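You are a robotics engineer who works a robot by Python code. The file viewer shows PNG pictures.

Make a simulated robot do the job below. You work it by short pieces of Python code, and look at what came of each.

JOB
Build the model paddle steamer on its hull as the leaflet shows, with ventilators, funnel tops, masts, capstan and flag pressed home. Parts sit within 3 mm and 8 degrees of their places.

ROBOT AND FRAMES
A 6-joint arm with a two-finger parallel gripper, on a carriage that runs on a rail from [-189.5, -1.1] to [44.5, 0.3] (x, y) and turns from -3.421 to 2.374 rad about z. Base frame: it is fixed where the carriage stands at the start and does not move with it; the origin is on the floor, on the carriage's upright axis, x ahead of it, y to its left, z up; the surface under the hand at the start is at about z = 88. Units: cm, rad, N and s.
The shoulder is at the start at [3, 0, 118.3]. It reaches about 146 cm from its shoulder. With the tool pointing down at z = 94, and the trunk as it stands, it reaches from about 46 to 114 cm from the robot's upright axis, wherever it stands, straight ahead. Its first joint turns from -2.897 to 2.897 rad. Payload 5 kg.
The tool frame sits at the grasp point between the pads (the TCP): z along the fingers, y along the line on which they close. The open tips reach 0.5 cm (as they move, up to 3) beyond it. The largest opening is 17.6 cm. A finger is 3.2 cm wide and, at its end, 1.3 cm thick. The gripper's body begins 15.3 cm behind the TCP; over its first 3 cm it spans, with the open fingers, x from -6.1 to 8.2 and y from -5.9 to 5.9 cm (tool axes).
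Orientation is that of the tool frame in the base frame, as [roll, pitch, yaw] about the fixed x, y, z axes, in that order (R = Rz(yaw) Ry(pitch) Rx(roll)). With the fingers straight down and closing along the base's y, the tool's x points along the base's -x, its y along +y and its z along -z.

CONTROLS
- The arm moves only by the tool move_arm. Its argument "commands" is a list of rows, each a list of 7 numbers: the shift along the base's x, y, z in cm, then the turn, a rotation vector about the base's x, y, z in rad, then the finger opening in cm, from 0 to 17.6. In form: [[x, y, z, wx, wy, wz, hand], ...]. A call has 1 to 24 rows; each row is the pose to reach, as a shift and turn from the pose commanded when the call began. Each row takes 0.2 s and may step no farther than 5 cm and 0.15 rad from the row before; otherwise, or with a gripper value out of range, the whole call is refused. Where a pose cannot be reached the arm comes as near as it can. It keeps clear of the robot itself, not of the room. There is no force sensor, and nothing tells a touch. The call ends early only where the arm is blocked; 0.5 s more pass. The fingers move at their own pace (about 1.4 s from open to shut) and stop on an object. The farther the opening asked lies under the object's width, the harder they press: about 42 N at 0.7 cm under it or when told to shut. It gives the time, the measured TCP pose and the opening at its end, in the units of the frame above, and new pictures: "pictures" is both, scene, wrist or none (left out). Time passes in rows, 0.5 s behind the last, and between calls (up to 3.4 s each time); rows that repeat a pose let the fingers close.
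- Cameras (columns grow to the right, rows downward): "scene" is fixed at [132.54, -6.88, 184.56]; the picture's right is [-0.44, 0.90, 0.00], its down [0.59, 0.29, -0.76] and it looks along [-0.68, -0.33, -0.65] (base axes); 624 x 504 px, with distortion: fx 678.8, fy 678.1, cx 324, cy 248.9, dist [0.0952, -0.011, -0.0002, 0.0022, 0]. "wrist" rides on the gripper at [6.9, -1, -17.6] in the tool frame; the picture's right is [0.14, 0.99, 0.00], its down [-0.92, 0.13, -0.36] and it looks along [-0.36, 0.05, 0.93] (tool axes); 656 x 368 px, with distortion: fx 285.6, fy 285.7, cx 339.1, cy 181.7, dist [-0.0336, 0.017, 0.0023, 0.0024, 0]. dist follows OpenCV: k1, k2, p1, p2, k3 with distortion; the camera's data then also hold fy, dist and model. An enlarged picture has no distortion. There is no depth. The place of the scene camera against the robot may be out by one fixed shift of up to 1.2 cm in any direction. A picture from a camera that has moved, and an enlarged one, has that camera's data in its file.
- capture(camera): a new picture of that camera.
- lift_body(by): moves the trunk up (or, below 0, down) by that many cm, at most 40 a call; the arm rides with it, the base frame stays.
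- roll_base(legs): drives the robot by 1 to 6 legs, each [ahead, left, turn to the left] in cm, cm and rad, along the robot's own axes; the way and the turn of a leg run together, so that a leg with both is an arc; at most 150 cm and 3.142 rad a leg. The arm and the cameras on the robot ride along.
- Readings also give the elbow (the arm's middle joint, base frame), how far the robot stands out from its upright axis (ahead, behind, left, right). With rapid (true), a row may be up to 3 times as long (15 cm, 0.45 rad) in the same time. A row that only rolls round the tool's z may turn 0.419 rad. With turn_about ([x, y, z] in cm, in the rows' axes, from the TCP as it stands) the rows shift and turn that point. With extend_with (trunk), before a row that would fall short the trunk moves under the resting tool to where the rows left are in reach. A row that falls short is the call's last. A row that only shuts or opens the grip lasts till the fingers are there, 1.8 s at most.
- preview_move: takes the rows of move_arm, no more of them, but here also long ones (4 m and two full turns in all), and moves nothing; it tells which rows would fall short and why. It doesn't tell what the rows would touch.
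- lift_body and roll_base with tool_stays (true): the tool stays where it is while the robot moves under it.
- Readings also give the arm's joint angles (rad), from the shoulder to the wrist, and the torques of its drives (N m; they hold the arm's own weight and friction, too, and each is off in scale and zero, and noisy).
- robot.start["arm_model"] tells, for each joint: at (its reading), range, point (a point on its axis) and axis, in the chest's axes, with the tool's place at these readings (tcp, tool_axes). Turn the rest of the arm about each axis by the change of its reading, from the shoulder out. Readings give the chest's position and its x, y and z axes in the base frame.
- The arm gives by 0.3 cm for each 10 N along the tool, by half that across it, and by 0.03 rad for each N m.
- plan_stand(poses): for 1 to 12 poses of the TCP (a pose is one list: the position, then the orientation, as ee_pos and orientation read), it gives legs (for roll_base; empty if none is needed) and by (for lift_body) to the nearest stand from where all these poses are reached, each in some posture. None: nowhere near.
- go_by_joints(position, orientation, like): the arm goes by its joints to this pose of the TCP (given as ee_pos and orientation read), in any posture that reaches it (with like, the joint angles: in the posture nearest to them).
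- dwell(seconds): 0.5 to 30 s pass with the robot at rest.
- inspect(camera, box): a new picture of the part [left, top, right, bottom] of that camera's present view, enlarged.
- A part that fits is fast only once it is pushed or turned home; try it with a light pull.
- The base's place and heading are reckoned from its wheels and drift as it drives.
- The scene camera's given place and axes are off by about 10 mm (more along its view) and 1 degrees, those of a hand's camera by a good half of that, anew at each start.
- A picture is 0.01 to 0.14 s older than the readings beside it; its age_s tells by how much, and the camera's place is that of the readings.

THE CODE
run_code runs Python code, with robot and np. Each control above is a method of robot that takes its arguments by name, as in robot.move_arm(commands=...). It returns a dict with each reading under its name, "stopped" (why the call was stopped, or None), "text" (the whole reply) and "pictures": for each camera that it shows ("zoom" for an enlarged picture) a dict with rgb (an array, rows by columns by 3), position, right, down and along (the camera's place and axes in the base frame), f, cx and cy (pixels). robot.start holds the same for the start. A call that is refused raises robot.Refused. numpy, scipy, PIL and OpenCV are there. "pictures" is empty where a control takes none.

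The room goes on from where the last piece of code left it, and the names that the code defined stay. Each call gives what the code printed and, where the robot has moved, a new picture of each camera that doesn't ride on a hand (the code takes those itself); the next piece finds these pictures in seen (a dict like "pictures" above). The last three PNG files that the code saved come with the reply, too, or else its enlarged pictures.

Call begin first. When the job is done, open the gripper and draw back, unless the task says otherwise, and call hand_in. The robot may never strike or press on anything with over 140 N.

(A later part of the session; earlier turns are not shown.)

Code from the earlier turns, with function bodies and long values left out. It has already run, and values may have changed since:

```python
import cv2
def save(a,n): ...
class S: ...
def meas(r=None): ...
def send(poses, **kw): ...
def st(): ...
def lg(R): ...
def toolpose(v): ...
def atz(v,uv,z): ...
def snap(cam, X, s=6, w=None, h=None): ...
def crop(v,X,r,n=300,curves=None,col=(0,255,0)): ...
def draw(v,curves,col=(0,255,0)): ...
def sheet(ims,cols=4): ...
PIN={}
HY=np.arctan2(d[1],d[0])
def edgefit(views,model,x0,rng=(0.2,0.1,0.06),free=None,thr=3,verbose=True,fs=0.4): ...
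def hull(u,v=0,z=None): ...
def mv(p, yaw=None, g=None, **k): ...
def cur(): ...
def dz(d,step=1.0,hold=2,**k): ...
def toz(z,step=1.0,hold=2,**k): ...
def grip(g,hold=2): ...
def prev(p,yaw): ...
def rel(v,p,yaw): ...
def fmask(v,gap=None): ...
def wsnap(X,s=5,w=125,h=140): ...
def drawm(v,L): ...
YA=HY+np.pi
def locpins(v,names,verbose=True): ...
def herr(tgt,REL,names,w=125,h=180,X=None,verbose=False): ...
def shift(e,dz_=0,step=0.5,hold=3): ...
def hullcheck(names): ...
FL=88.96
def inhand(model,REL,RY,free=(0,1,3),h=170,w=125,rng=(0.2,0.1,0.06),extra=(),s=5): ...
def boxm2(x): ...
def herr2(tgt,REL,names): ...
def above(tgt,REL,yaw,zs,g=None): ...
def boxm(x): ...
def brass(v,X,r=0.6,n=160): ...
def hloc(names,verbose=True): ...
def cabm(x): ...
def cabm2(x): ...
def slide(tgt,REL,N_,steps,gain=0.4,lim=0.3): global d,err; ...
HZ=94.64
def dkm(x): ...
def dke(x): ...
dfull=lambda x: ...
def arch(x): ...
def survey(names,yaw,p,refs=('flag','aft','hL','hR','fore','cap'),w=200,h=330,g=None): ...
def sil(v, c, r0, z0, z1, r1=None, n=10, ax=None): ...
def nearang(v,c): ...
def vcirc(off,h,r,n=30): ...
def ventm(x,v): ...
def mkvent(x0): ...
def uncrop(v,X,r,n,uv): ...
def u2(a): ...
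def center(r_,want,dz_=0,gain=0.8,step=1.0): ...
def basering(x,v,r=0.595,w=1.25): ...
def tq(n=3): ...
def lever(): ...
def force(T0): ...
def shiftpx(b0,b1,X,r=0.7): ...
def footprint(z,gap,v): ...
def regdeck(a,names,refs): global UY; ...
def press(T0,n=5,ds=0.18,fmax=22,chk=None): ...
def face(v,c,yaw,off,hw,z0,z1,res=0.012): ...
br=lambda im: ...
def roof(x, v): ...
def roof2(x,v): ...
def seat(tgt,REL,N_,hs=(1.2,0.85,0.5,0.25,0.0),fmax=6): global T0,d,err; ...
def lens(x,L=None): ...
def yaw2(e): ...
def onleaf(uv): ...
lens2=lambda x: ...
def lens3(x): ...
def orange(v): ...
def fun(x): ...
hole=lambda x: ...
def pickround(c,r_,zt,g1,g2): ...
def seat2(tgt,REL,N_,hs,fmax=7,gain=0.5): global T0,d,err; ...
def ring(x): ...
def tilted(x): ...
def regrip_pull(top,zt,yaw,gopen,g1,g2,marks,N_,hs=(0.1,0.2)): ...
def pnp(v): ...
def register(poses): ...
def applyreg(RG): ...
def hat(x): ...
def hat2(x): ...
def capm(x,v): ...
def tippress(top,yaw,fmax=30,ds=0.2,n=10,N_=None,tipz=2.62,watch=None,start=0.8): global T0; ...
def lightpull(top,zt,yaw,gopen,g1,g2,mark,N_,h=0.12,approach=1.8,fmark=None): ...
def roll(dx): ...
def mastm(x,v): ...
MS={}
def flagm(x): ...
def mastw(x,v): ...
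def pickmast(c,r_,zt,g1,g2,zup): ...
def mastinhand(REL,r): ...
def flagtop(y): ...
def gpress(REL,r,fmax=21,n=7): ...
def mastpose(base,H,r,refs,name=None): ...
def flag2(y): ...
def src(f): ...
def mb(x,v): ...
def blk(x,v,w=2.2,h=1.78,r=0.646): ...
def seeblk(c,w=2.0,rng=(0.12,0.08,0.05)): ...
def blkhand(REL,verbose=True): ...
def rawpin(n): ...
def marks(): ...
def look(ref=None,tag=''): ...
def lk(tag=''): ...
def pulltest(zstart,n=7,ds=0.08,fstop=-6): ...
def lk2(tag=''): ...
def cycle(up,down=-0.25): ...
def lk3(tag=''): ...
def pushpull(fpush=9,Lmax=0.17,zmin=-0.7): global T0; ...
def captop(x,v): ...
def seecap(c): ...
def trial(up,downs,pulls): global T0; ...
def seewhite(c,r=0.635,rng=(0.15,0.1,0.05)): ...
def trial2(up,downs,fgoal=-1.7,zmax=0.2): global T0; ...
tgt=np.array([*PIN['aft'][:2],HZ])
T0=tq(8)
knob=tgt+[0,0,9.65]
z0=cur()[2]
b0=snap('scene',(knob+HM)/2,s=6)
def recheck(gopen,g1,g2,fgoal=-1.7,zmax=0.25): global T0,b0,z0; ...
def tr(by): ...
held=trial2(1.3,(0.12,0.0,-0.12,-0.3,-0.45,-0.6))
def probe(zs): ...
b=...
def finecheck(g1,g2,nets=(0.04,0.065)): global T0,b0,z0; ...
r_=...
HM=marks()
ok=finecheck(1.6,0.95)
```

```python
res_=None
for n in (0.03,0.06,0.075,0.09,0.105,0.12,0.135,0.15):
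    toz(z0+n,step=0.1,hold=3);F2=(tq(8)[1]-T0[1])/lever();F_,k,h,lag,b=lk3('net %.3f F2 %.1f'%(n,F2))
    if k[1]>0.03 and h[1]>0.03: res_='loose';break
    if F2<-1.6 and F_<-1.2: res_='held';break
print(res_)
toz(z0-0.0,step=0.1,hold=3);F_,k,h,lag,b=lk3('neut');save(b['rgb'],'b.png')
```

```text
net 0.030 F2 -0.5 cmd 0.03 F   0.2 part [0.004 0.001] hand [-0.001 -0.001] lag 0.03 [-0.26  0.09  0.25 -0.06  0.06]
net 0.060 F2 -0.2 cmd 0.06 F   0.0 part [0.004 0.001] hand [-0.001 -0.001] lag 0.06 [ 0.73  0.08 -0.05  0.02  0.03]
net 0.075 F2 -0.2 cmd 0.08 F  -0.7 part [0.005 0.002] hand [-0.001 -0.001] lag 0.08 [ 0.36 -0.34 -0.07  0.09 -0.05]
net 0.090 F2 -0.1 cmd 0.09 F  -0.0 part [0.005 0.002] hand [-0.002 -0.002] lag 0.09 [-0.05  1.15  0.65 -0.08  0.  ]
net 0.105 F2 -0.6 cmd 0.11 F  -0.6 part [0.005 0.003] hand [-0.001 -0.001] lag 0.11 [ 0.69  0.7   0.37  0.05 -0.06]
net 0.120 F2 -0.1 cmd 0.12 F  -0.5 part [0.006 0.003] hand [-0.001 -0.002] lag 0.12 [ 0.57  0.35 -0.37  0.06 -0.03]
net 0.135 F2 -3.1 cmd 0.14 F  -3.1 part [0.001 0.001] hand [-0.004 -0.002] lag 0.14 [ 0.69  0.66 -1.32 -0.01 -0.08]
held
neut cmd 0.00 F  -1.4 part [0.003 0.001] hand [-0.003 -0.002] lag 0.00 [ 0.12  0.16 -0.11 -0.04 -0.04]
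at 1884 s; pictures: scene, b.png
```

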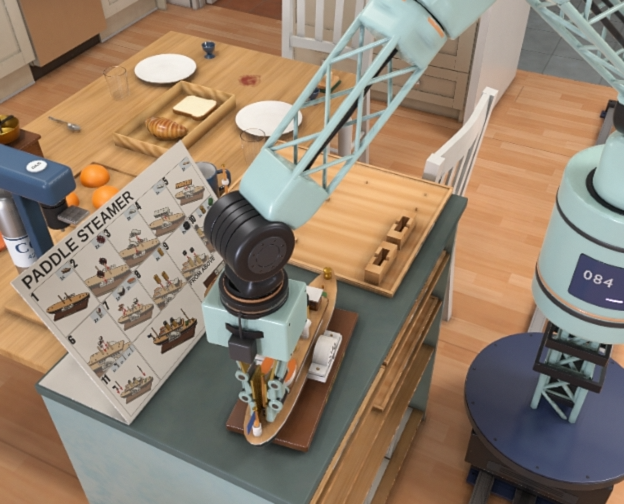

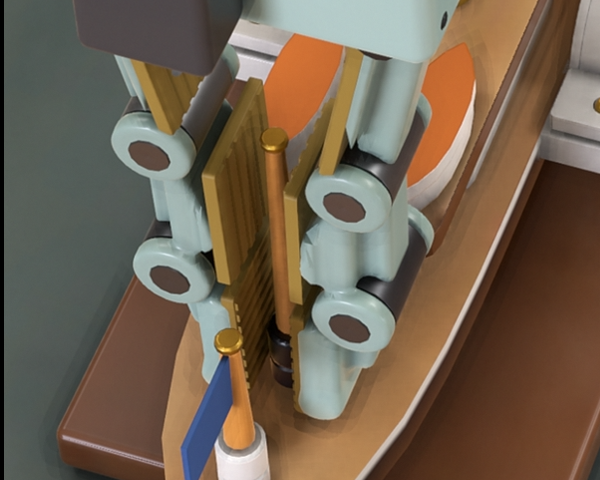

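```python
toz(z0-0.04,step=0.1,hold=3);lk3('rel ');grip(2.2,hold=3)
a,x,r_=seeblk(tgt)
toz(z0+3,step=0.7);toz(110,step=1.5);toz(114,step=2.5)
mv([45,-52,114],YA,2.4)
mv([30,-58,114],-np.pi/2,2.4)
c=MS['foreT'].copy()
mv([c[0],c[1],114],-np.pi/2,2.4)
toz(107,step=2.0,hold=3);st()
a,x,r_=seewhite(c[:3],0.64,rng=(0.25,0.12,0.06))
a2=wsnap(c[:3]+[0,0,7],s=5,w=125,h=140)
b=snap('scene',c[:3]+[0,0,9],s=5)
save(sheet([crop(a,c[:3]+[0,0,0.8],2,600,mastw(x,a)),draw(a2,[np.array([x[:3],x[:3]+[0,0,12.75]])]),b['rgb']],3),'a.png')
```

```text
rel  cmd -0.04 F   2.9 part [0.006 0.002] hand [-0.001 -0.001] lag -0.04 [ 0.61  0.45  1.56  0.06 -0.1 ]
gap 2.22
[ 79.44  -42.559  94.64 ] n 43 med 0.15
[0.001 0.003 3.285]
cmd [ 33.651 -79.01  107.047] yaw -1.571 err [-0.001  0.04   0.023] rot [-0.001 -0.001  0.003] gap 2.39 tq [-5.45, -73.86, 1.92, -19.52, 0.07, 0.46, 0.1] q [1.204, 0.688, 0.0, 1.541, 0.0, 0.913, 0.367] chest [0.22, 0.0, 118.29]
[ 33.768 -78.901  88.96    0.64 ] n 39 med 0.16
[ 0.074  0.082 18.075]
at 1900 s; pictures: scene, a.png
```

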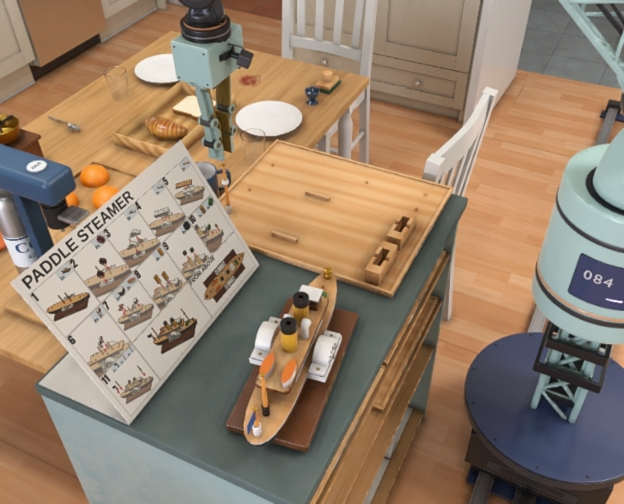

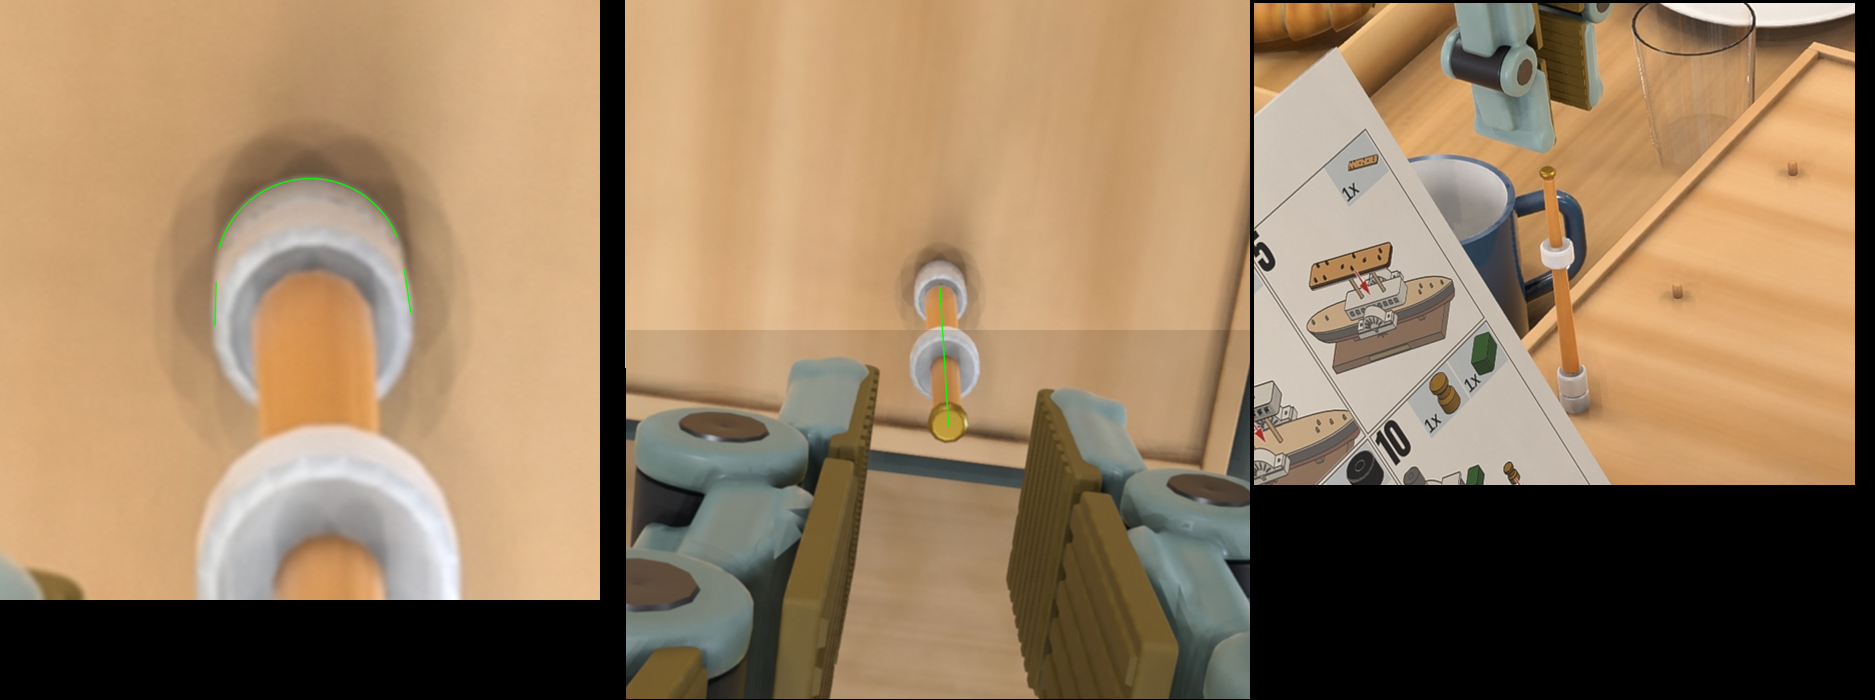

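```python
c=x[:3].copy()
center(r_,(0,-0.005),102-cur()[2],step=1.0);a,x,r_=seewhite(c,0.64)
center(r_,(0,-0.005),97-cur()[2],step=1.0);a,x,r_=seewhite(x,0.64)
zt=FL+3.3
center(r_,(0,-0.005),zt+1.4-cur()[2],step=1.0);a,x,r_=seewhite(x,0.64)
center(r_,(0,-0.005),-1.4,gain=0.6,step=0.4);a,x,r_=seewhite(x,0.64);st()
a2=wsnap(c+[0,0,7],s=5,w=125,h=170)
b=snap('scene',c+[0,0,12],s=3)
save(sheet([crop(a,c+[0,0,0.8],2,600,mastw(x,a)),draw(a2,[np.array([x[:3],x[:3]+[0,0,12.75]])]),b['rgb']],3),'a.png')
```

```text
[ 33.718 -78.903  88.96    0.64 ] n 39 med 0.18
[-0.017  0.01  13.065]
[ 33.746 -78.887  88.96    0.64 ] n 39 med 0.17
[ 0.059 -0.02   8.115]
[ 33.765 -78.882  88.96    0.64 ] n 39 med 0.18
[0.013 0.017 4.7  ]
[ 33.733 -78.828  88.96    0.64 ] n 39 med 0.16
[0.012 0.019 3.265]
cmd [ 33.734 -78.91   92.307] yaw -1.571 err [-0.094  0.08  -0.117] rot [-0.001 -0.001  0.003] gap 2.39 tq [-5.14, -77.35, 2.4, -14.29, 0.29, 0.53, 0.36] q [1.204, 0.831, 0.0, 1.614, 0.0, 0.698, 0.368] chest [0.22, 0.0, 118.29]
at 1907 s; pictures: scene, a.png
```

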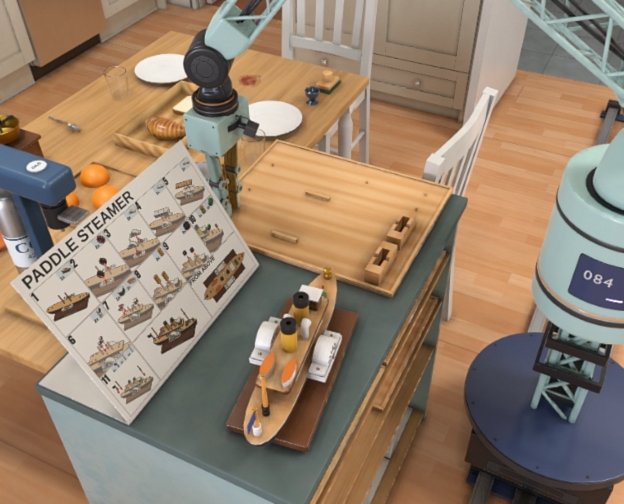

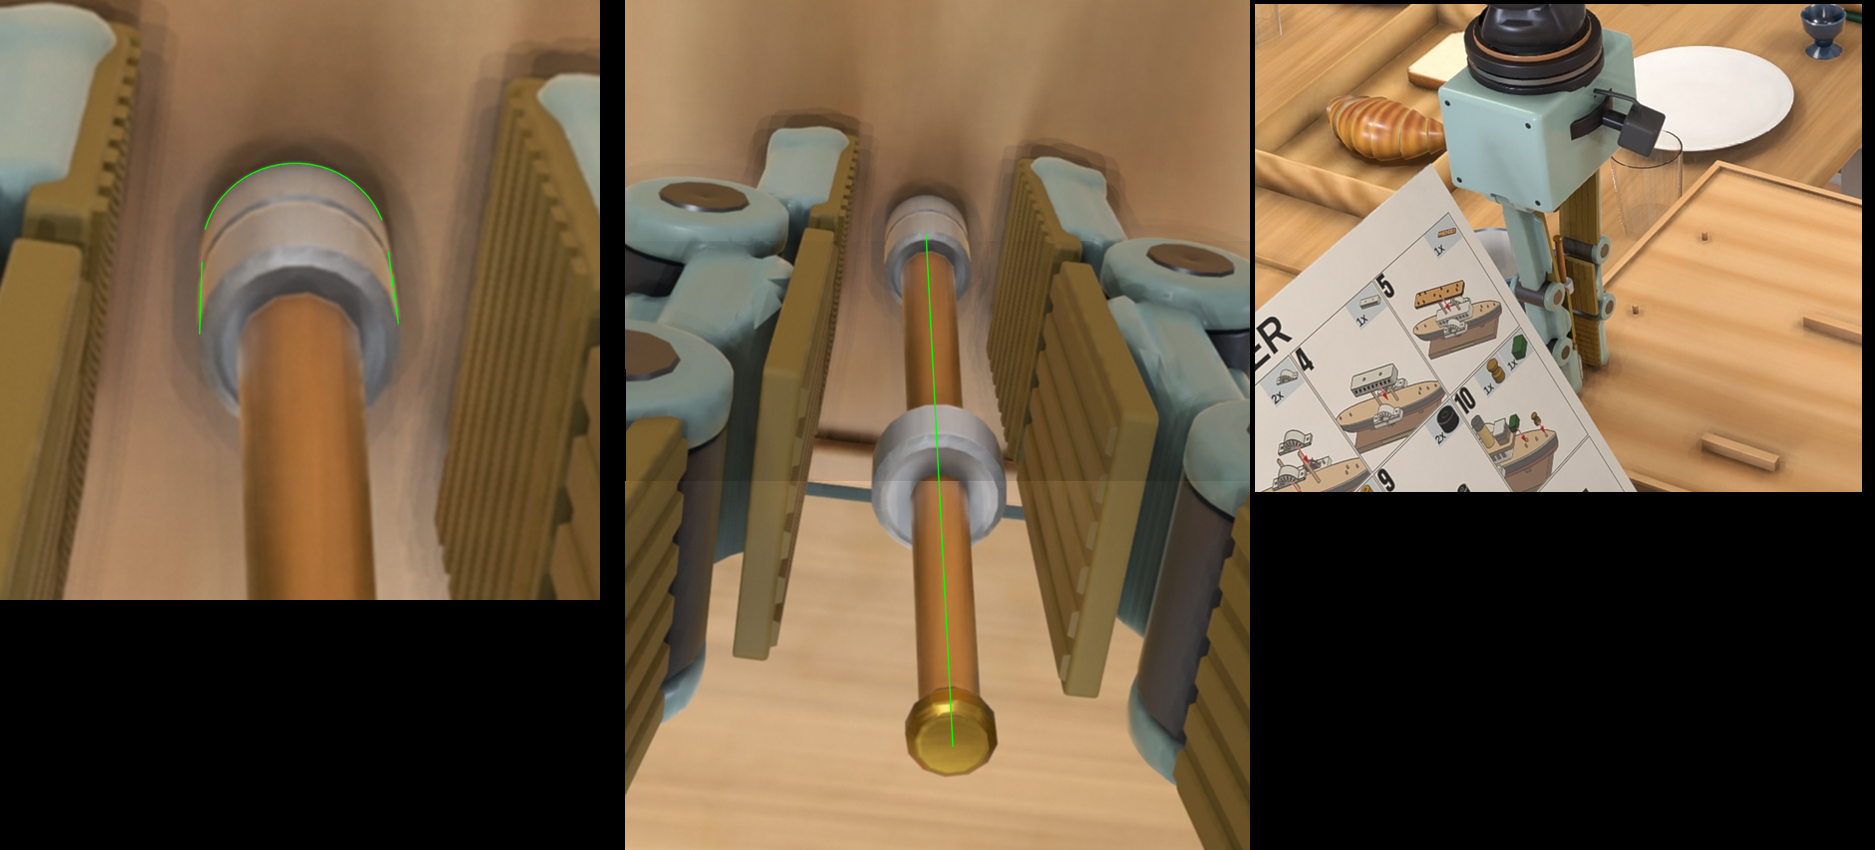

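```python
grip(1.7);grip(0.6,hold=3)
a=wsnap(c[:3]+[0,0,1],s=6,w=105,h=58);x=edgefit([a],lambda x,v:basering(x,v,0.64,1.0),x,free=[0,1],rng=(0.15,0.08,0.05));REL,_=rel(a,x[:3],0);print(REL)
toz(zt+1.6,step=0.4);toz(104,step=2.0,hold=3)
def whand(REL):
    tp,tR=meas();a=wsnap(tp+tR@REL+[0,0,1],s=6,w=105,h=58);tp,tR=toolpose(a)
    x=edgefit([a],lambda x,v:basering(x,v,0.64,1.0),list(tp+tR@REL),free=[0,1],rng=(0.12,0.05),verbose=False);R_n=rel(a,x[:3],0)[0]
    print('inhand',R_n,S.last['finger_gap']);return a,x,R_n
a,x,R_n=whand(REL)
tp,tR=meas();a2=wsnap(tp+tR@REL+[0,0,7],s=5,w=125,h=170);tp,tR=toolpose(a2)
save(sheet([crop(a,x[:3]+[0,0,0.8],2,600,basering(x,a,0.64,1.0)),draw(a2,[np.array([tp+tR@(R_n+[0,0,-k]) for k in (0,12.75)])])],2),'a.png')
```

```text
gap 1.72
gap 1.28
[ 33.708 -78.839  88.96    0.64 ] n 20 med 0.03
[ 0.005 -0.006  3.265]
inhand [ 0.005 -0.005  3.265] 1.28
at 1913 s; pictures: scene, a.png
```

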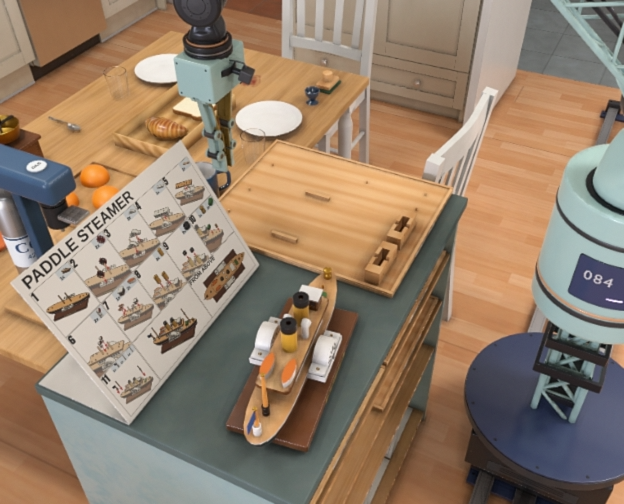

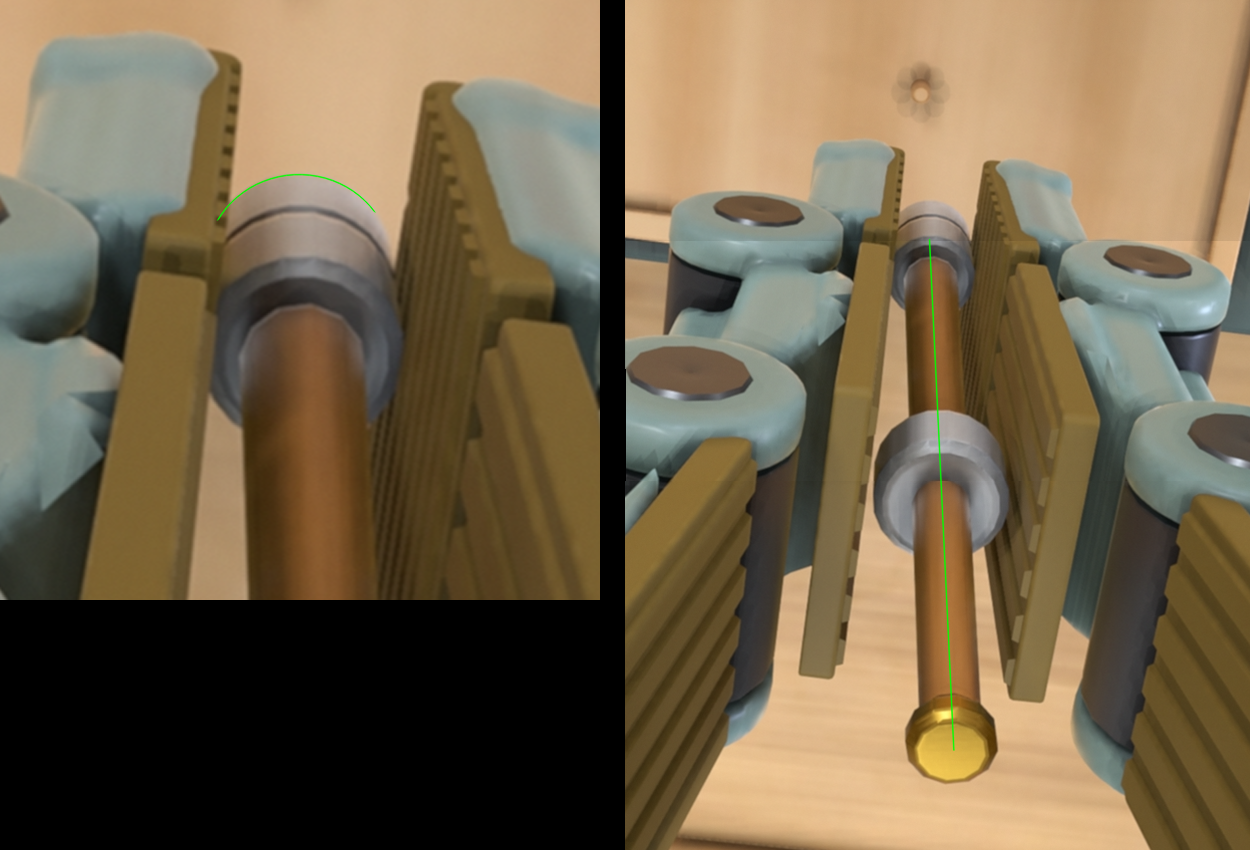

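```python
toz(114,step=2.5)
mv([32,-58,114],-np.pi/2)
mv([42,-51,114],HY)
tgt=np.array([*PIN['fore'][:2],HZ])
above(tgt,REL,HY,7.0);st()
a,x,R_n=whand(REL)
HX=np.array([*hull(11.705,0,95.94),HY])
def hatloc():
    a=wsnap(HX[:3],s=6,w=105,h=58)
    x=edgefit([a],hat,HX,free=[0,1,3],rng=(0.2,0.1,0.05),verbose=False)
    return a,x
a,xh=hatloc();print('hatch',xh-HX)
ap,Xm=rawpin('fore')
tp,tR=toolpose(ap);print('err',tp+tR@REL-np.array([*Xm[:2],HZ]))
r=robot.capture(camera='wrist')
save(sheet([drawm(a,hat(xh)),crop(ap,PIN['fore'],1.0,350,[Xm[None]]),r['pictures']['wrist']['rgb'],snap('scene',tgt+[0,0,4],s=6)['rgb']],2),'a.png')
```

```text
cmd [ 50.869 -46.977 104.952] yaw -2.993 err [ 0.071  0.157 -0.002] rot [-0.003  0.001  0.006] gap 1.28 tq [-3.78, -58.24, 0.94, -13.66, 0.25, 0.65, 0.3] q [0.777, 0.499, 0.0, 2.0, -0.003, 0.641, 2.217] chest [0.22, -0.01, 118.29]
inhand [ 0.009 -0.007  3.265] 1.28
hatch [ 0.005 -0.032  0.    -0.001]
raw fore [0.016 0.012 0.   ]
err [-0.007  0.024  7.022]
at 1922 s; pictures: scene, a.png
```

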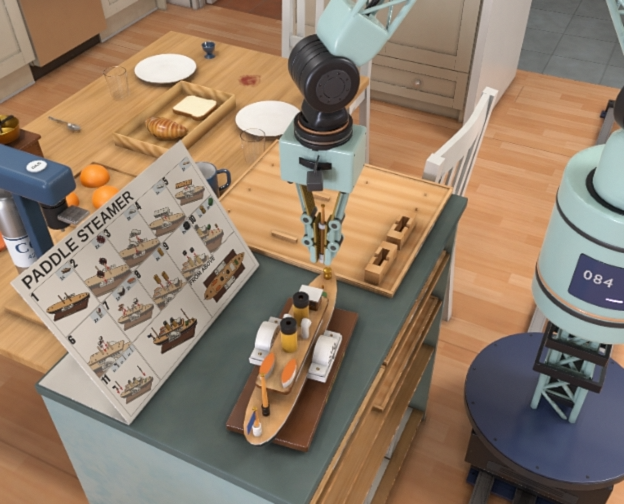

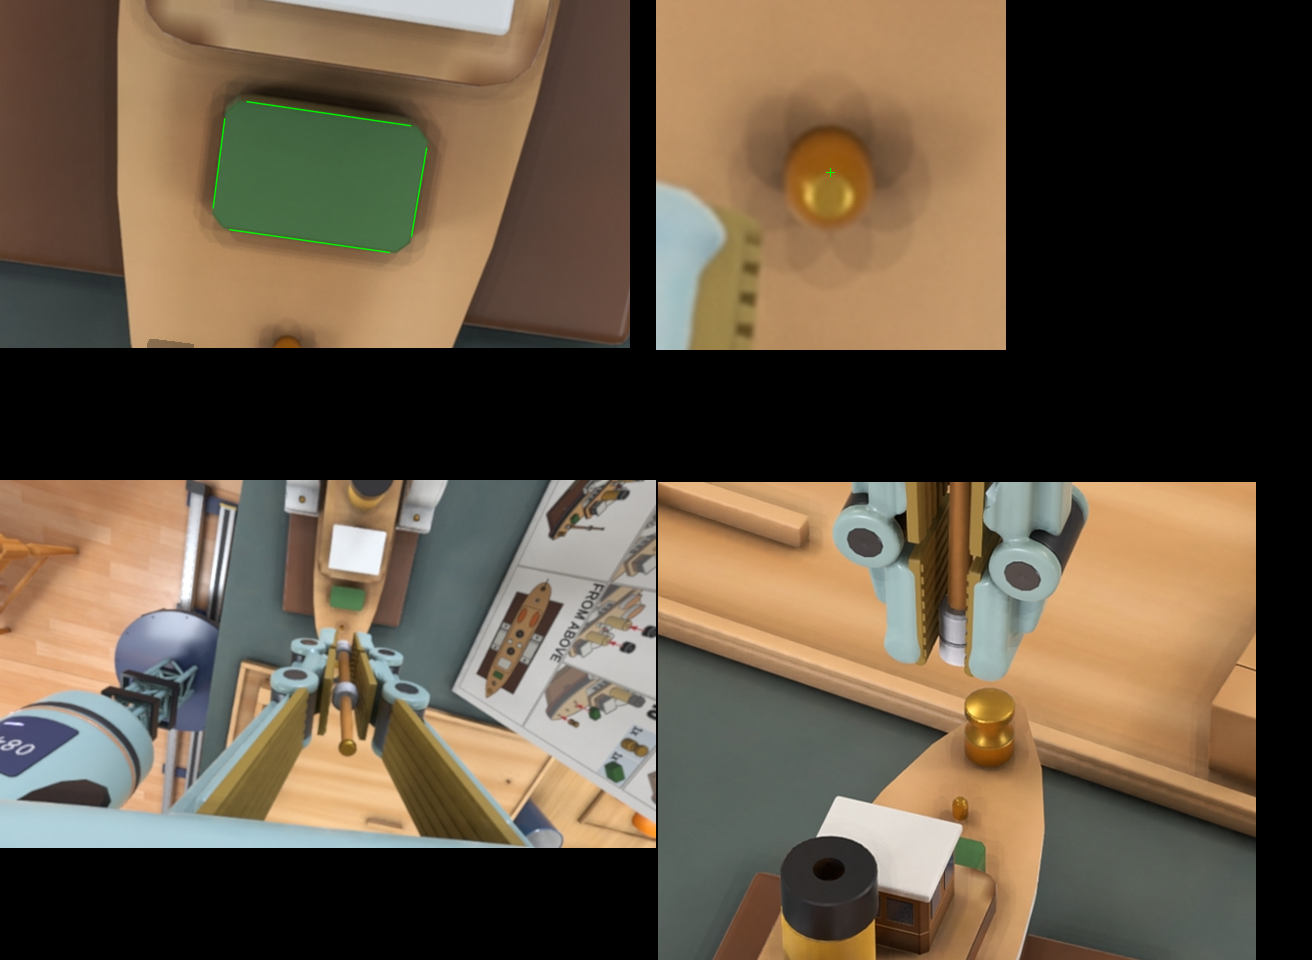

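```python
dz(-2.5,step=1.0,hold=3)
a,xh=hatloc();ap,Xm=rawpin('fore');corr=(Xm-PIN['fore'])[:2]-(xh-HX)[:2];print('corr',corr)
corr=(corr+np.array([0.011,0.044]))/2
def ferr():
    a,xh=hatloc();d=np.r_[(xh-HX)[:2]+corr,0];tp,tR=toolpose(a);e=tp+tR@REL-d-tgt
    print(' err',e,'z-cmd %.2f'%(meas()[0][2]-cur()[2]),S.last['joint torques'][1],S.last['joint torques'][3:]);return e
e=ferr();T0=tq(5)
for h in (3.0,1.8,1.0,0.6,0.3):
    dd=(cur()[2]-REL[2]-tgt[2])-h
    assert np.abs(e[:2]).max()<0.25
    shift(e*0.6,-dd,step=max(0.15,dd/4));e=ferr();F_=force(T0);print('h',h,'F %.1f'%F_)
    assert F_<6
a,x,R_n=whand(REL)
z0=tgt[2]+REL[2];knob=tgt+[0,0,1.6];KR=0.55;tp,tR=meas();HM=tp+tR@np.array([1.9,-2.0,-1.3])
b=snap('scene',(knob+HM)/2,s=6)
save(sheet([crop(b,knob,KR,400),crop(b,HM,1.0,400),b['rgb'],snap('wrist',tgt+[0,0,2],s=4)['rgb']],2),'a.png')
```

```text
raw fore [0.02  0.088 0.   ]
corr [0.015 0.108]
 err [ 0.021 -0.06   4.432] z-cmd -0.13 -60.66 [-14.92, 0.21, 0.72, 0.26]
 err [ 0.011 -0.037  3.012] z-cmd 0.03 -59.74 [-13.6, 0.0, 0.61, 0.08]
h 3.0 F -1.0
 err [-0.012  0.015  1.843] z-cmd 0.09 -61.65 [-13.0, -0.04, 0.23, 0.43]
h 1.8 F -2.0
 err [ 0.008 -0.01   1.003] z-cmd 0.01 -62.24 [-11.75, 0.06, 0.39, 0.48]
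h 1.0 F -2.8
 err [-0.011 -0.013  0.638] z-cmd 0.08 -61.9 [-12.65, 0.17, 0.67, 0.29]
h 0.6 F -3.3
 err [ 0.022 -0.151  0.445] z-cmd 0.15 -60.61 [-12.35, 0.15, 0.39, 0.33]
h 0.3 F -3.2
inhand [ 0.011 -0.008  3.265] 1.28
at 1938 s; pictures: scene, a.png
```

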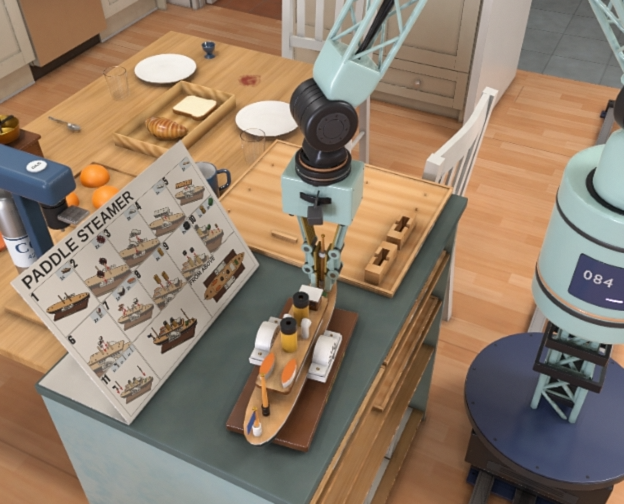

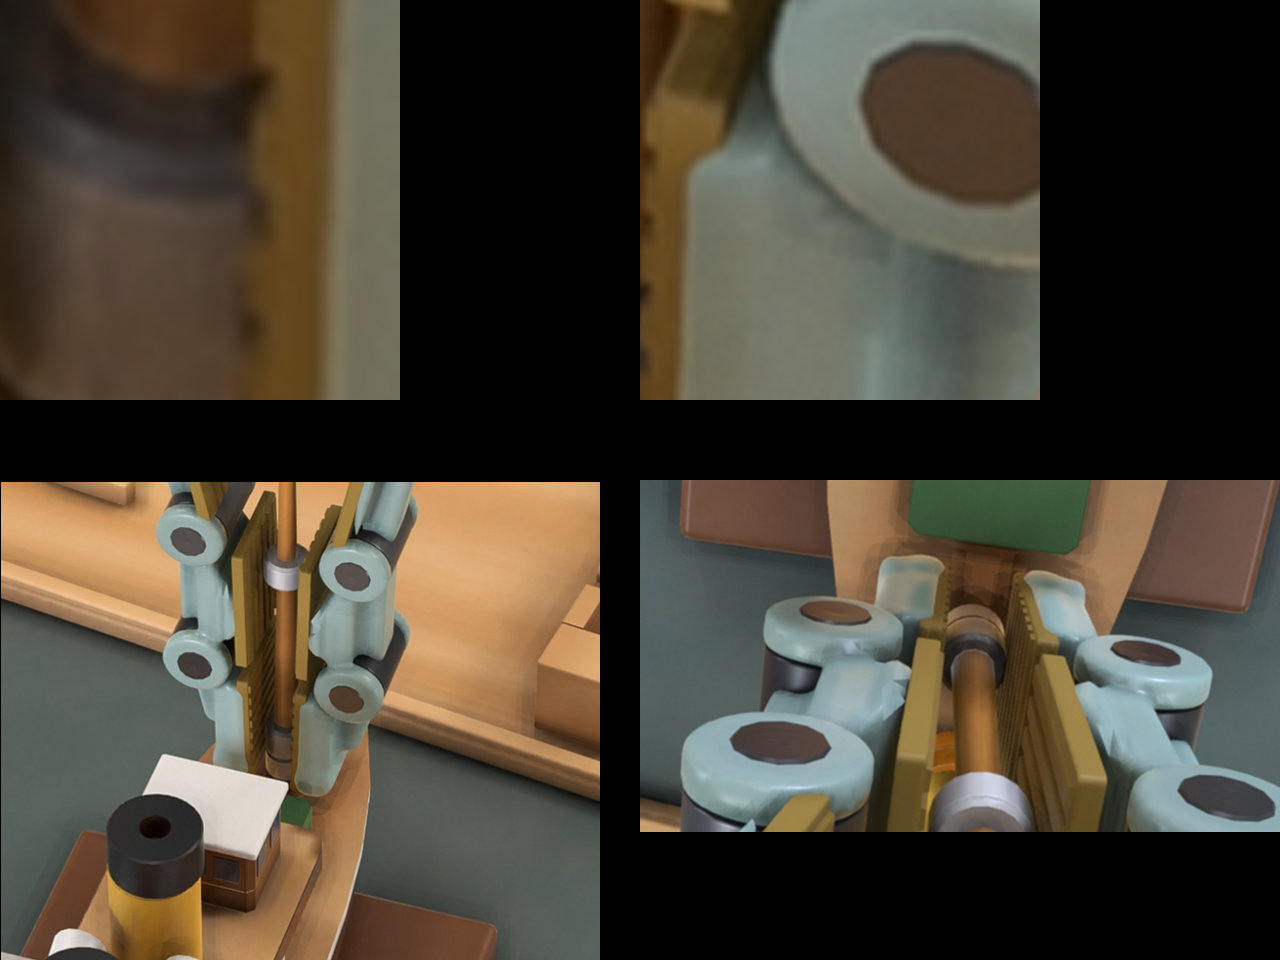

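```python
a,xh=hatloc();print(xh-HX)
for n in ('bLf*','bRf*'):
    try: herr2(tgt,REL,[n])
    except Exception as ex: print(n,'fail')
tp,tR=toolpose(a);print('by readings',tp+tR@REL-tgt)
im=[crop(a,HX[:3],2.3,800,hat(xh))]
for n in ('bLf','bRf'):
    X=PIN[n].copy();X[2]=95.23;v=snap('wrist',X,6);im.append(crop(v,X,1.0,400,[X[None]]))
save(sheet([im[0],sheet(im[1:],1)],2),'a.png')
```

```text
[-0.02  -0.14   0.    -0.004]
   bLf* [-0.003 -0.241] err [0.021 0.021 0.445] dyaw 0.0054 z-cmd 0.145 gap 1.28 tq -60.61 [-12.35, 0.15, 0.39, 0.33]
   bRf* [-0.149 -0.267] err [0.166 0.048 0.445] dyaw 0.0054 z-cmd 0.145 gap 1.28 tq -60.61 [-12.35, 0.15, 0.39, 0.33]
by readings [ 0.017 -0.219  0.445]
at 1938 s; pictures: a.png
```

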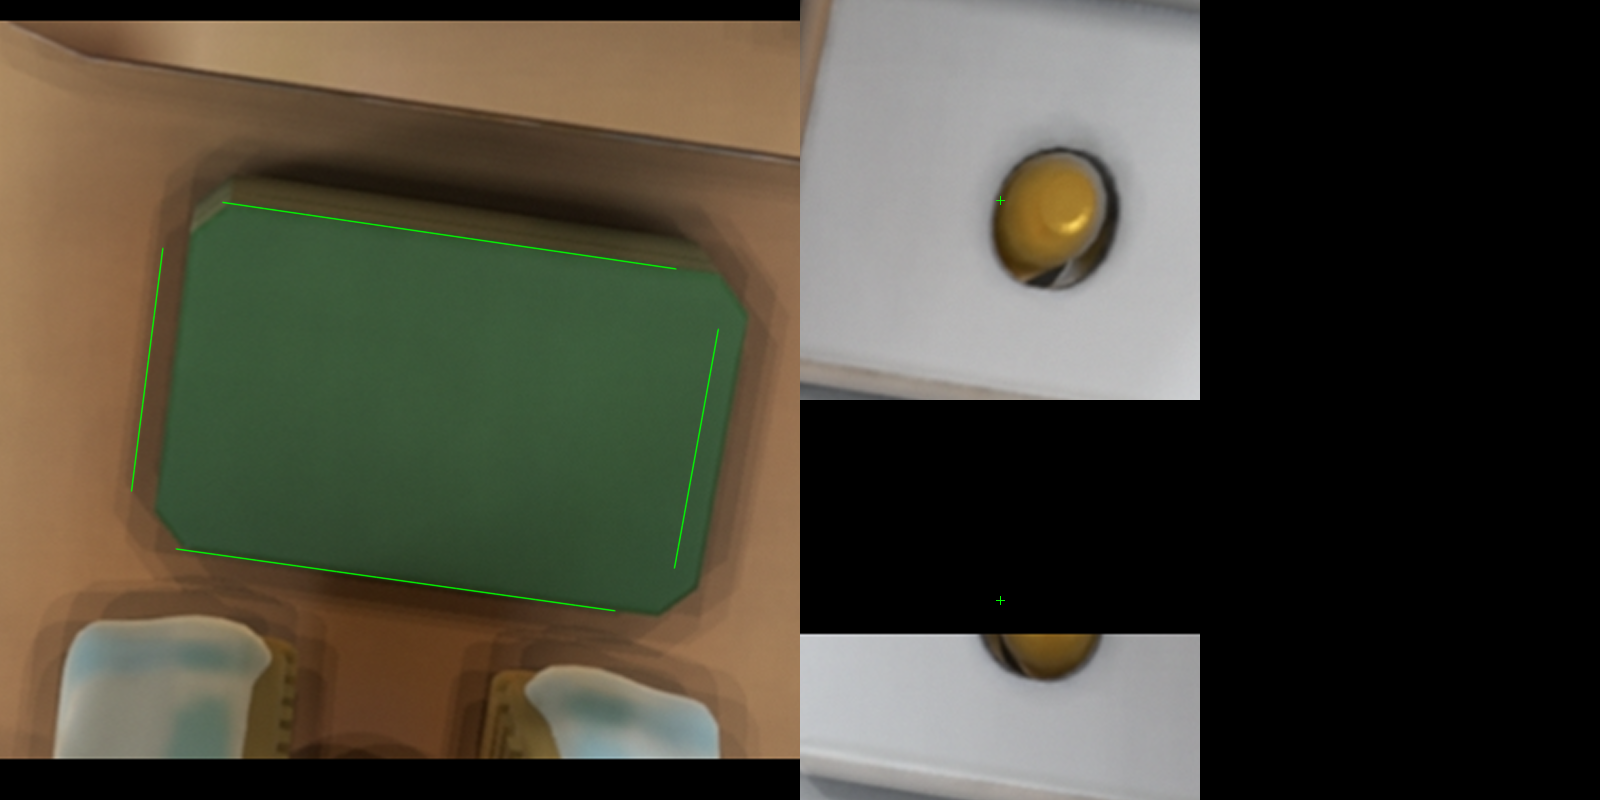

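```python
knob=tgt+[0,0,8.7];KR=0.6;b0=snap('scene',(knob+HM)/2,s=6)
save(sheet([crop(b0,knob,KR,400),crop(b0,HM,1.0,400)],2),'m.png')
T0=tq(10);lk3('top ')
for zz in (0.18,0.06,-0.06,-0.18,-0.3,-0.42,-0.54,-0.66):
    toz(z0+zz,step=0.1,hold=3);F_,k,h,lag,b=lk3('down')
    if F_>11: break
herr2(tgt,REL,['bLf*']);a,x,R_n=whand(REL)
def creep(zstart,zmax,ds=0.03):
    toz(z0+zstart,step=0.1,hold=3);F_,k0,h0,lag,b=lk3('ease')
    zz=zstart
    while zz<zmax:
        zz+=ds;toz(z0+zz,step=0.1,hold=3);F_,k,h,lag,b=lk3('pull')
        if k[1]-k0[1]>0.04 and h[1]-h0[1]>0.04: print('came up');return False
        if F_<-1.5:
            F2=(tq(12)[1]-T0[1])/lever();F_,k,h,lag,b=lk3('  F2 %.1f'%F2)
            if F2<-1.5 and k[1]-k0[1]<0.04:
                print('HELD');toz(z0+zz-0.15,step=0.1,hold=3);lk3('neut');return True
    print('unclear')
held=creep(cur()[2]-z0+(F_-4)/33,0.3)
```

```text
top  cmd 0.30 F   1.1 part [-0.001 -0.001] hand [-0.    -0.001] lag 0.30 [ 0.27 -0.41 -0.02  0.09  0.01]
down cmd 0.18 F   0.2 part [ 0.002 -0.075] hand [ 0.    -0.075] lag 0.28 [ 0.46  0.27  0.23  0.02 -0.09]
down cmd 0.06 F  -0.7 part [-0.011 -0.202] hand [-0.012 -0.195] lag 0.33 [ 0.21 -0.39  0.39  0.11  0.  ]
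down cmd -0.06 F   1.2 part [-0.007 -0.224] hand [-0.009 -0.218] lag 0.24 [-0.54 -0.53  0.54 -0.05 -0.  ]
down cmd -0.18 F   5.6 part [-0.005 -0.227] hand [-0.008 -0.222] lag 0.13 [ 0.47  0.34  1.63  0.04 -0.07]
down cmd -0.30 F   8.3 part [-0.008 -0.23 ] hand [-0.011 -0.225] lag 0.01 [ 0.04 -0.48  2.77  0.1  -0.01]
down cmd -0.42 F  10.0 part [-0.012 -0.234] hand [-0.019 -0.23 ] lag -0.10 [-0.06  0.44  2.93  0.03 -0.19]
down cmd -0.54 F  13.1 part [-0.022 -0.238] hand [-0.029 -0.235] lag -0.21 [-0.38 -0.72  3.36  0.15 -0.21]
   bLf* [-0.152 -0.082] err [ 0.076 -0.046  0.015] dyaw 0.0054 z-cmd 0.555 gap 1.28 tq -52.68 [-8.6, 0.25, 0.19, 0.08]
inhand [ 0.007 -0.011  3.265] 1.28
ease cmd -0.27 F   9.7 part [-0.033 -0.238] hand [-0.037 -0.235] lag 0.06 [-0.68 -0.37  2.3   0.09 -0.16]
pull cmd -0.24 F   7.9 part [-0.035 -0.238] hand [-0.038 -0.235] lag 0.09 [ 0.94 -0.32  2.46 -0.1  -0.03]
pull cmd -0.21 F   7.0 part [-0.038 -0.238] hand [-0.039 -0.234] lag 0.12 [ 0.11  0.06  1.1   0.04 -0.03]
pull cmd -0.18 F   6.5 part [-0.038 -0.238] hand [-0.039 -0.234] lag 0.15 [ 0.49  0.38  1.76 -0.03 -0.12]
pull cmd -0.15 F   5.4 part [-0.038 -0.238] hand [-0.038 -0.235] lag 0.18 [-0.3  -0.4   1.51 -0.01 -0.1 ]
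pull cmd -0.12 F   3.8 part [-0.034 -0.237] hand [-0.037 -0.233] lag 0.21 [-0.04  0.34  1.73 -0.02  0.02]
pull cmd -0.09 F   2.9 part [-0.034 -0.237] hand [-0.035 -0.234] lag 0.24 [-0.78  0.14  1.05  0.04 -0.05]
pull cmd -0.06 F   3.2 part [ 0.052 -0.239] hand [ 0.05  -0.237] lag 0.27 [-0.32 -0.1   1.95  0.11  0.33]
pull cmd -0.03 F   2.8 part [ 0.061 -0.238] hand [ 0.059 -0.236] lag 0.30 [ 0.87 -0.68  1.62  0.04  0.23]
pull cmd 0.00 F  -0.2 part [ 0.057 -0.236] hand [ 0.056 -0.233] lag 0.33 [ 0.08 -0.3   0.38  0.15  0.05]
pull cmd 0.03 F   0.1 part [ 0.059 -0.237] hand [ 0.057 -0.234] lag 0.36 [-0.12  0.34  1.31  0.03  0.08]
pull cmd 0.06 F  -0.3 part [-0.04  -0.236] hand [-0.04  -0.231] lag 0.39 [-0.21 -0.62 -0.22  0.01  0.04]
pull cmd 0.09 F   0.0 part [-0.036 -0.165] hand [-0.038 -0.159] lag 0.32 [0.04 0.18 0.24 0.05 0.05]
came up
at 1993 s; pictures: scene, m.png
```

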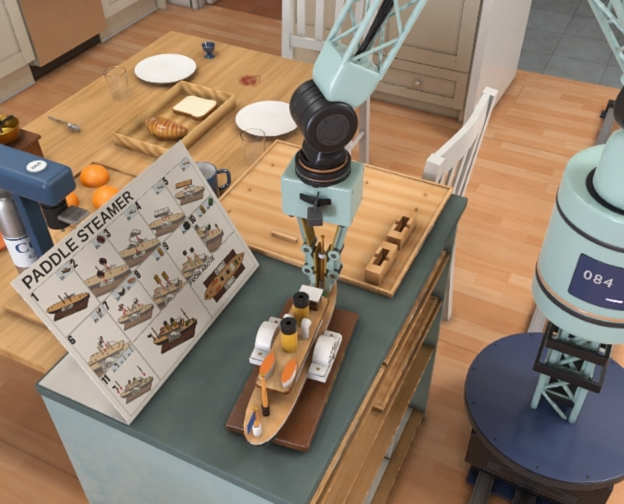

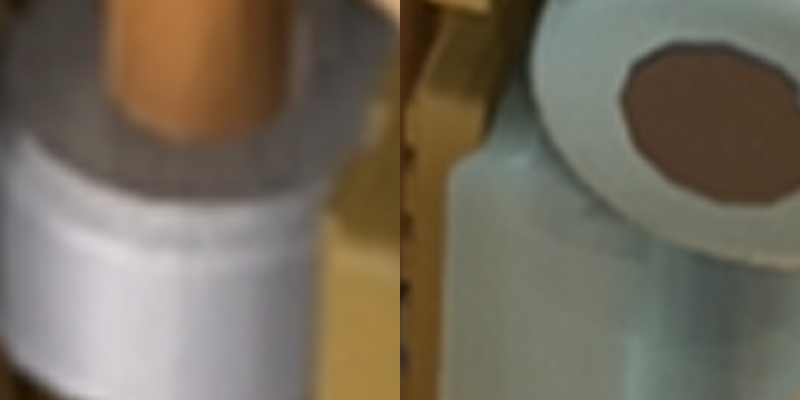

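```python
def hatloc():
    a=wsnap(HX[:3],s=6,w=105,h=58)
    rgb=a['rgb'].astype(float);m=((rgb[...,1]>rgb[...,0]*1.25)&(rgb[...,1]>rgb[...,2]*1.25)).astype(np.uint8)
    cs,_=cv2.findContours(m,cv2.RETR_EXTERNAL,cv2.CHAIN_APPROX_NONE);mo=cv2.moments(max(cs,key=cv2.contourArea))
    X0=atz(a,np.array([mo['m10'],mo['m01']])/mo['m00'],HX[2])[0]
    x=edgefit([a],hat,[*X0,HY],free=[0,1,3],rng=(0.08,0.05),verbose=False)
    return a,x
for h in (1.3,4.0,4.5,5.0):
    toz(z0+h,step=0.4 if h<2 else 1.0,hold=3);a,xh=hatloc();dh=(xh-HX)[:2]
    tp,tR=toolpose(a);p=(tp+tR@REL-tgt)[:2]
    print('h',h,'hatch',dh,'err/hatch',p-dh,end=' ')
    if h>2:
        ap,Xm=rawpin('fore');dp=(Xm-PIN['fore'])[:2];print('   err/pin',p-dp,'corr',dp-dh)
    herr2(tgt,REL,['bLf*'])
a1,x,R_n=whand(REL)
save(sheet([crop(a,HX[:3],2.3,600,hat(xh)),crop(ap,PIN['fore'],1.0,600,[Xm[None]])],2),'a.png')
```

```text
h 1.3 hatch [-0.085 -0.005] err/hatch [0.037 0.027]    bLf* [-0.112  0.043] err [ 0.064 -0.021  1.388] dyaw 0.0054 z-cmd 0.175 gap 1.28 tq -61.15 [-12.23, 0.11, 0.44, 0.38]
h 4.0 hatch [-0.064 -0.053] err/hatch [0.042 0.046] raw fore [-0.047  0.046  0.   ]
   err/pin [ 0.025 -0.053] corr [0.017 0.099]
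   bLf* [-0.075 -0.008] err [0.054 0.001 4.053] dyaw 0.0054 z-cmd 0.105 gap 1.28 tq -59.89 [-13.63, 0.26, 0.42, 0.19]
h 4.5 hatch [-0.027  0.012] err/hatch [0.028 0.082] raw fore [-0.02   0.074  0.   ]
   err/pin [0.021 0.02 ] corr [0.007 0.062]
   bLf* [-0.047  0.062] err [0.048 0.032 4.542] dyaw 0.0054 z-cmd 0.085 gap 1.28 tq -58.69 [-13.04, 0.0, 0.37, 0.24]
h 5.0 hatch [-0.09  -0.019] err/hatch [0.027 0.081] raw fore [-0.083  0.036  0.   ]
   err/pin [0.02  0.026] corr [0.007 0.056]
   bLf* [-0.109  0.029] err [0.046 0.033 5.028] dyaw 0.0054 z-cmd 0.055 gap 1.28 tq -58.49 [-12.9, 0.28, 0.39, 0.1]
inhand [ 0.01  -0.006  3.265] 1.28
at 1998 s; pictures: scene, a.png
```

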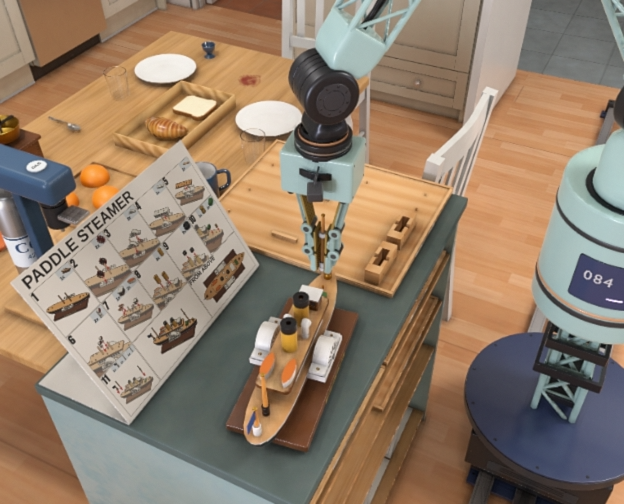

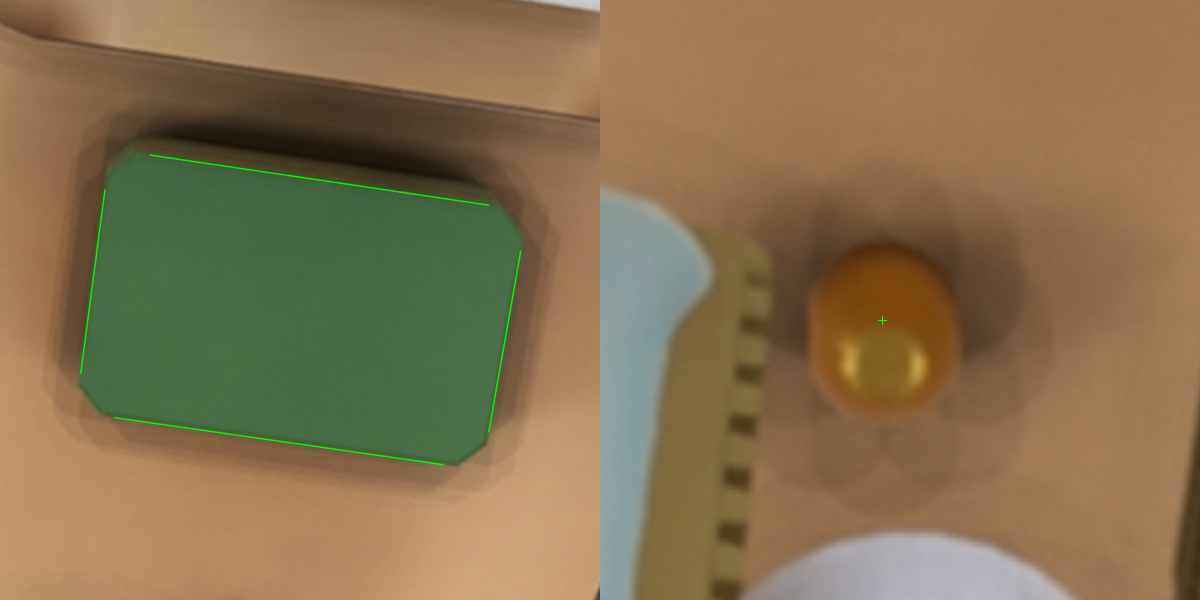

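```python
corr=np.array([0.008,0.06])
ims=[snap('scene',cur()+[0,0,3],s=6)['rgb']]
e=ferr()
for h in (2.5,1.2,0.7,0.35):
    dd=(cur()[2]-REL[2]-tgt[2])-h
    shift(e*0.6,-dd,step=max(0.15,dd/4));e=ferr()
T0=tq(10);lk3('top ')
for zz in (0.24,0.15,0.06,-0.03,-0.12):
    toz(z0+zz,step=0.1,hold=3);F_,k,h,lag,b=lk3('down');ferr()
held=creep(-0.06,0.3)
save(sheet(ims+[b['rgb']],2),'a.png')
```

```text
err [0.019 0.022 5.028] z-cmd 0.06 -58.49 [-12.9, 0.28, 0.39, 0.1]
 err [0.006 0.009 2.523] z-cmd 0.05 -62.83 [-13.85, 0.04, 0.76, 0.41]
 err [ 0.024 -0.053  1.233] z-cmd 0.07 -60.88 [-11.9, 0.15, 0.7, 0.17]
 err [-0.004  0.019  0.728] z-cmd 0.06 -60.3 [-12.52, 0.06, 0.36, 0.21]
 err [-0.004  0.03   0.408] z-cmd 0.12 -60.74 [-12.84, 0.04, 0.41, 0.27]
top  cmd 0.35 F   1.2 part [0.048 0.015] hand [0.045 0.017] lag 0.33 [ 0.06 -0.2  -0.04 -0.05 -0.07]
down cmd 0.24 F   0.2 part [0.044 0.003] hand [0.039 0.008] lag 0.23 [ 0.25 -0.13  0.9  -0.06  0.08]
 err [-0.079 -0.014  0.313] z-cmd 0.15 -62.08 [-11.79, 0.11, 0.42, 0.2]
down cmd 0.15 F   0.4 part [ 0.043 -0.074] hand [ 0.038 -0.069] lag 0.25 [ 0.28  0.46  0.27 -0.07  0.12]
 err [-0.089 -0.022  0.133] z-cmd -0.03 -60.84 [-11.53, -0.05, 0.76, 0.4]
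down cmd 0.06 F  -0.8 part [ 0.035 -0.224] hand [ 0.037 -0.221] lag 0.37 [-0.18 -0.19  0.5   0.12  0.03]
 err [-0.014 -0.007  0.072] z-cmd 0.03 -62.75 [-13.03, 0.21, 0.52, 0.51]
down cmd -0.03 F   3.2 part [ 0.027 -0.206] hand [ 0.032 -0.21 ] lag 0.26 [ 0.48  0.13  1.4  -0.1  -0.04]
 err [-0.013 -0.008  0.028] z-cmd 0.12 -58.89 [-12.26, -0.21, 0.47, 0.35]
down cmd -0.12 F   5.2 part [ 0.03  -0.206] hand [ 0.032 -0.211] lag 0.17 [ 0.1  -0.13  1.57  0.07 -0.22]
 err [-0.029 -0.021 -0.022] z-cmd 0.20 -59.11 [-10.74, 0.26, 0.28, 0.25]
ease cmd -0.06 F   3.3 part [ 0.031 -0.205] hand [ 0.034 -0.209] lag 0.23 [0.13 0.66 1.04 0.14 0.02]
pull cmd -0.03 F   3.1 part [ 0.031 -0.206] hand [ 0.032 -0.21 ] lag 0.26 [-0.15 -0.17  1.52  0.05 -0.04]
pull cmd 0.00 F   3.5 part [ 0.029 -0.207] hand [ 0.03  -0.211] lag 0.29 [-0.21  0.1   1.45  0.03  0.03]
pull cmd 0.03 F  -0.5 part [ 0.021 -0.212] hand [ 0.027 -0.22 ] lag 0.34 [ 0.96 -0.07  0.31 -0.08  0.16]
pull cmd 0.06 F   0.3 part [ 0.023 -0.213] hand [ 0.027 -0.226] lag 0.37 [ 1.24 -0.13  0.58 -0.12  0.33]
pull cmd 0.09 F  -0.4 part [ 0.025 -0.213] hand [ 0.027 -0.23 ] lag 0.41 [ 0.81  0.14  0.7  -0.17  0.18]
pull cmd 0.12 F  -2.3 part [ 0.021 -0.214] hand [ 0.021 -0.236] lag 0.45 [-0.22  0.1  -0.89 -0.31  0.14]
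  F2 -3.5 cmd 0.12 F  -1.9 part [ 0.025 -0.21 ] hand [ 0.017 -0.242] lag 0.46 [ 0.3  -0.32 -0.01 -0.38  0.24]
HELD
neut cmd -0.03 F   2.2 part [ 0.025 -0.209] hand [ 0.018 -0.248] lag 0.31 [-0.31  0.19  1.1  -0.07 -0.11]
at 2049 s; pictures: scene, a.png
```

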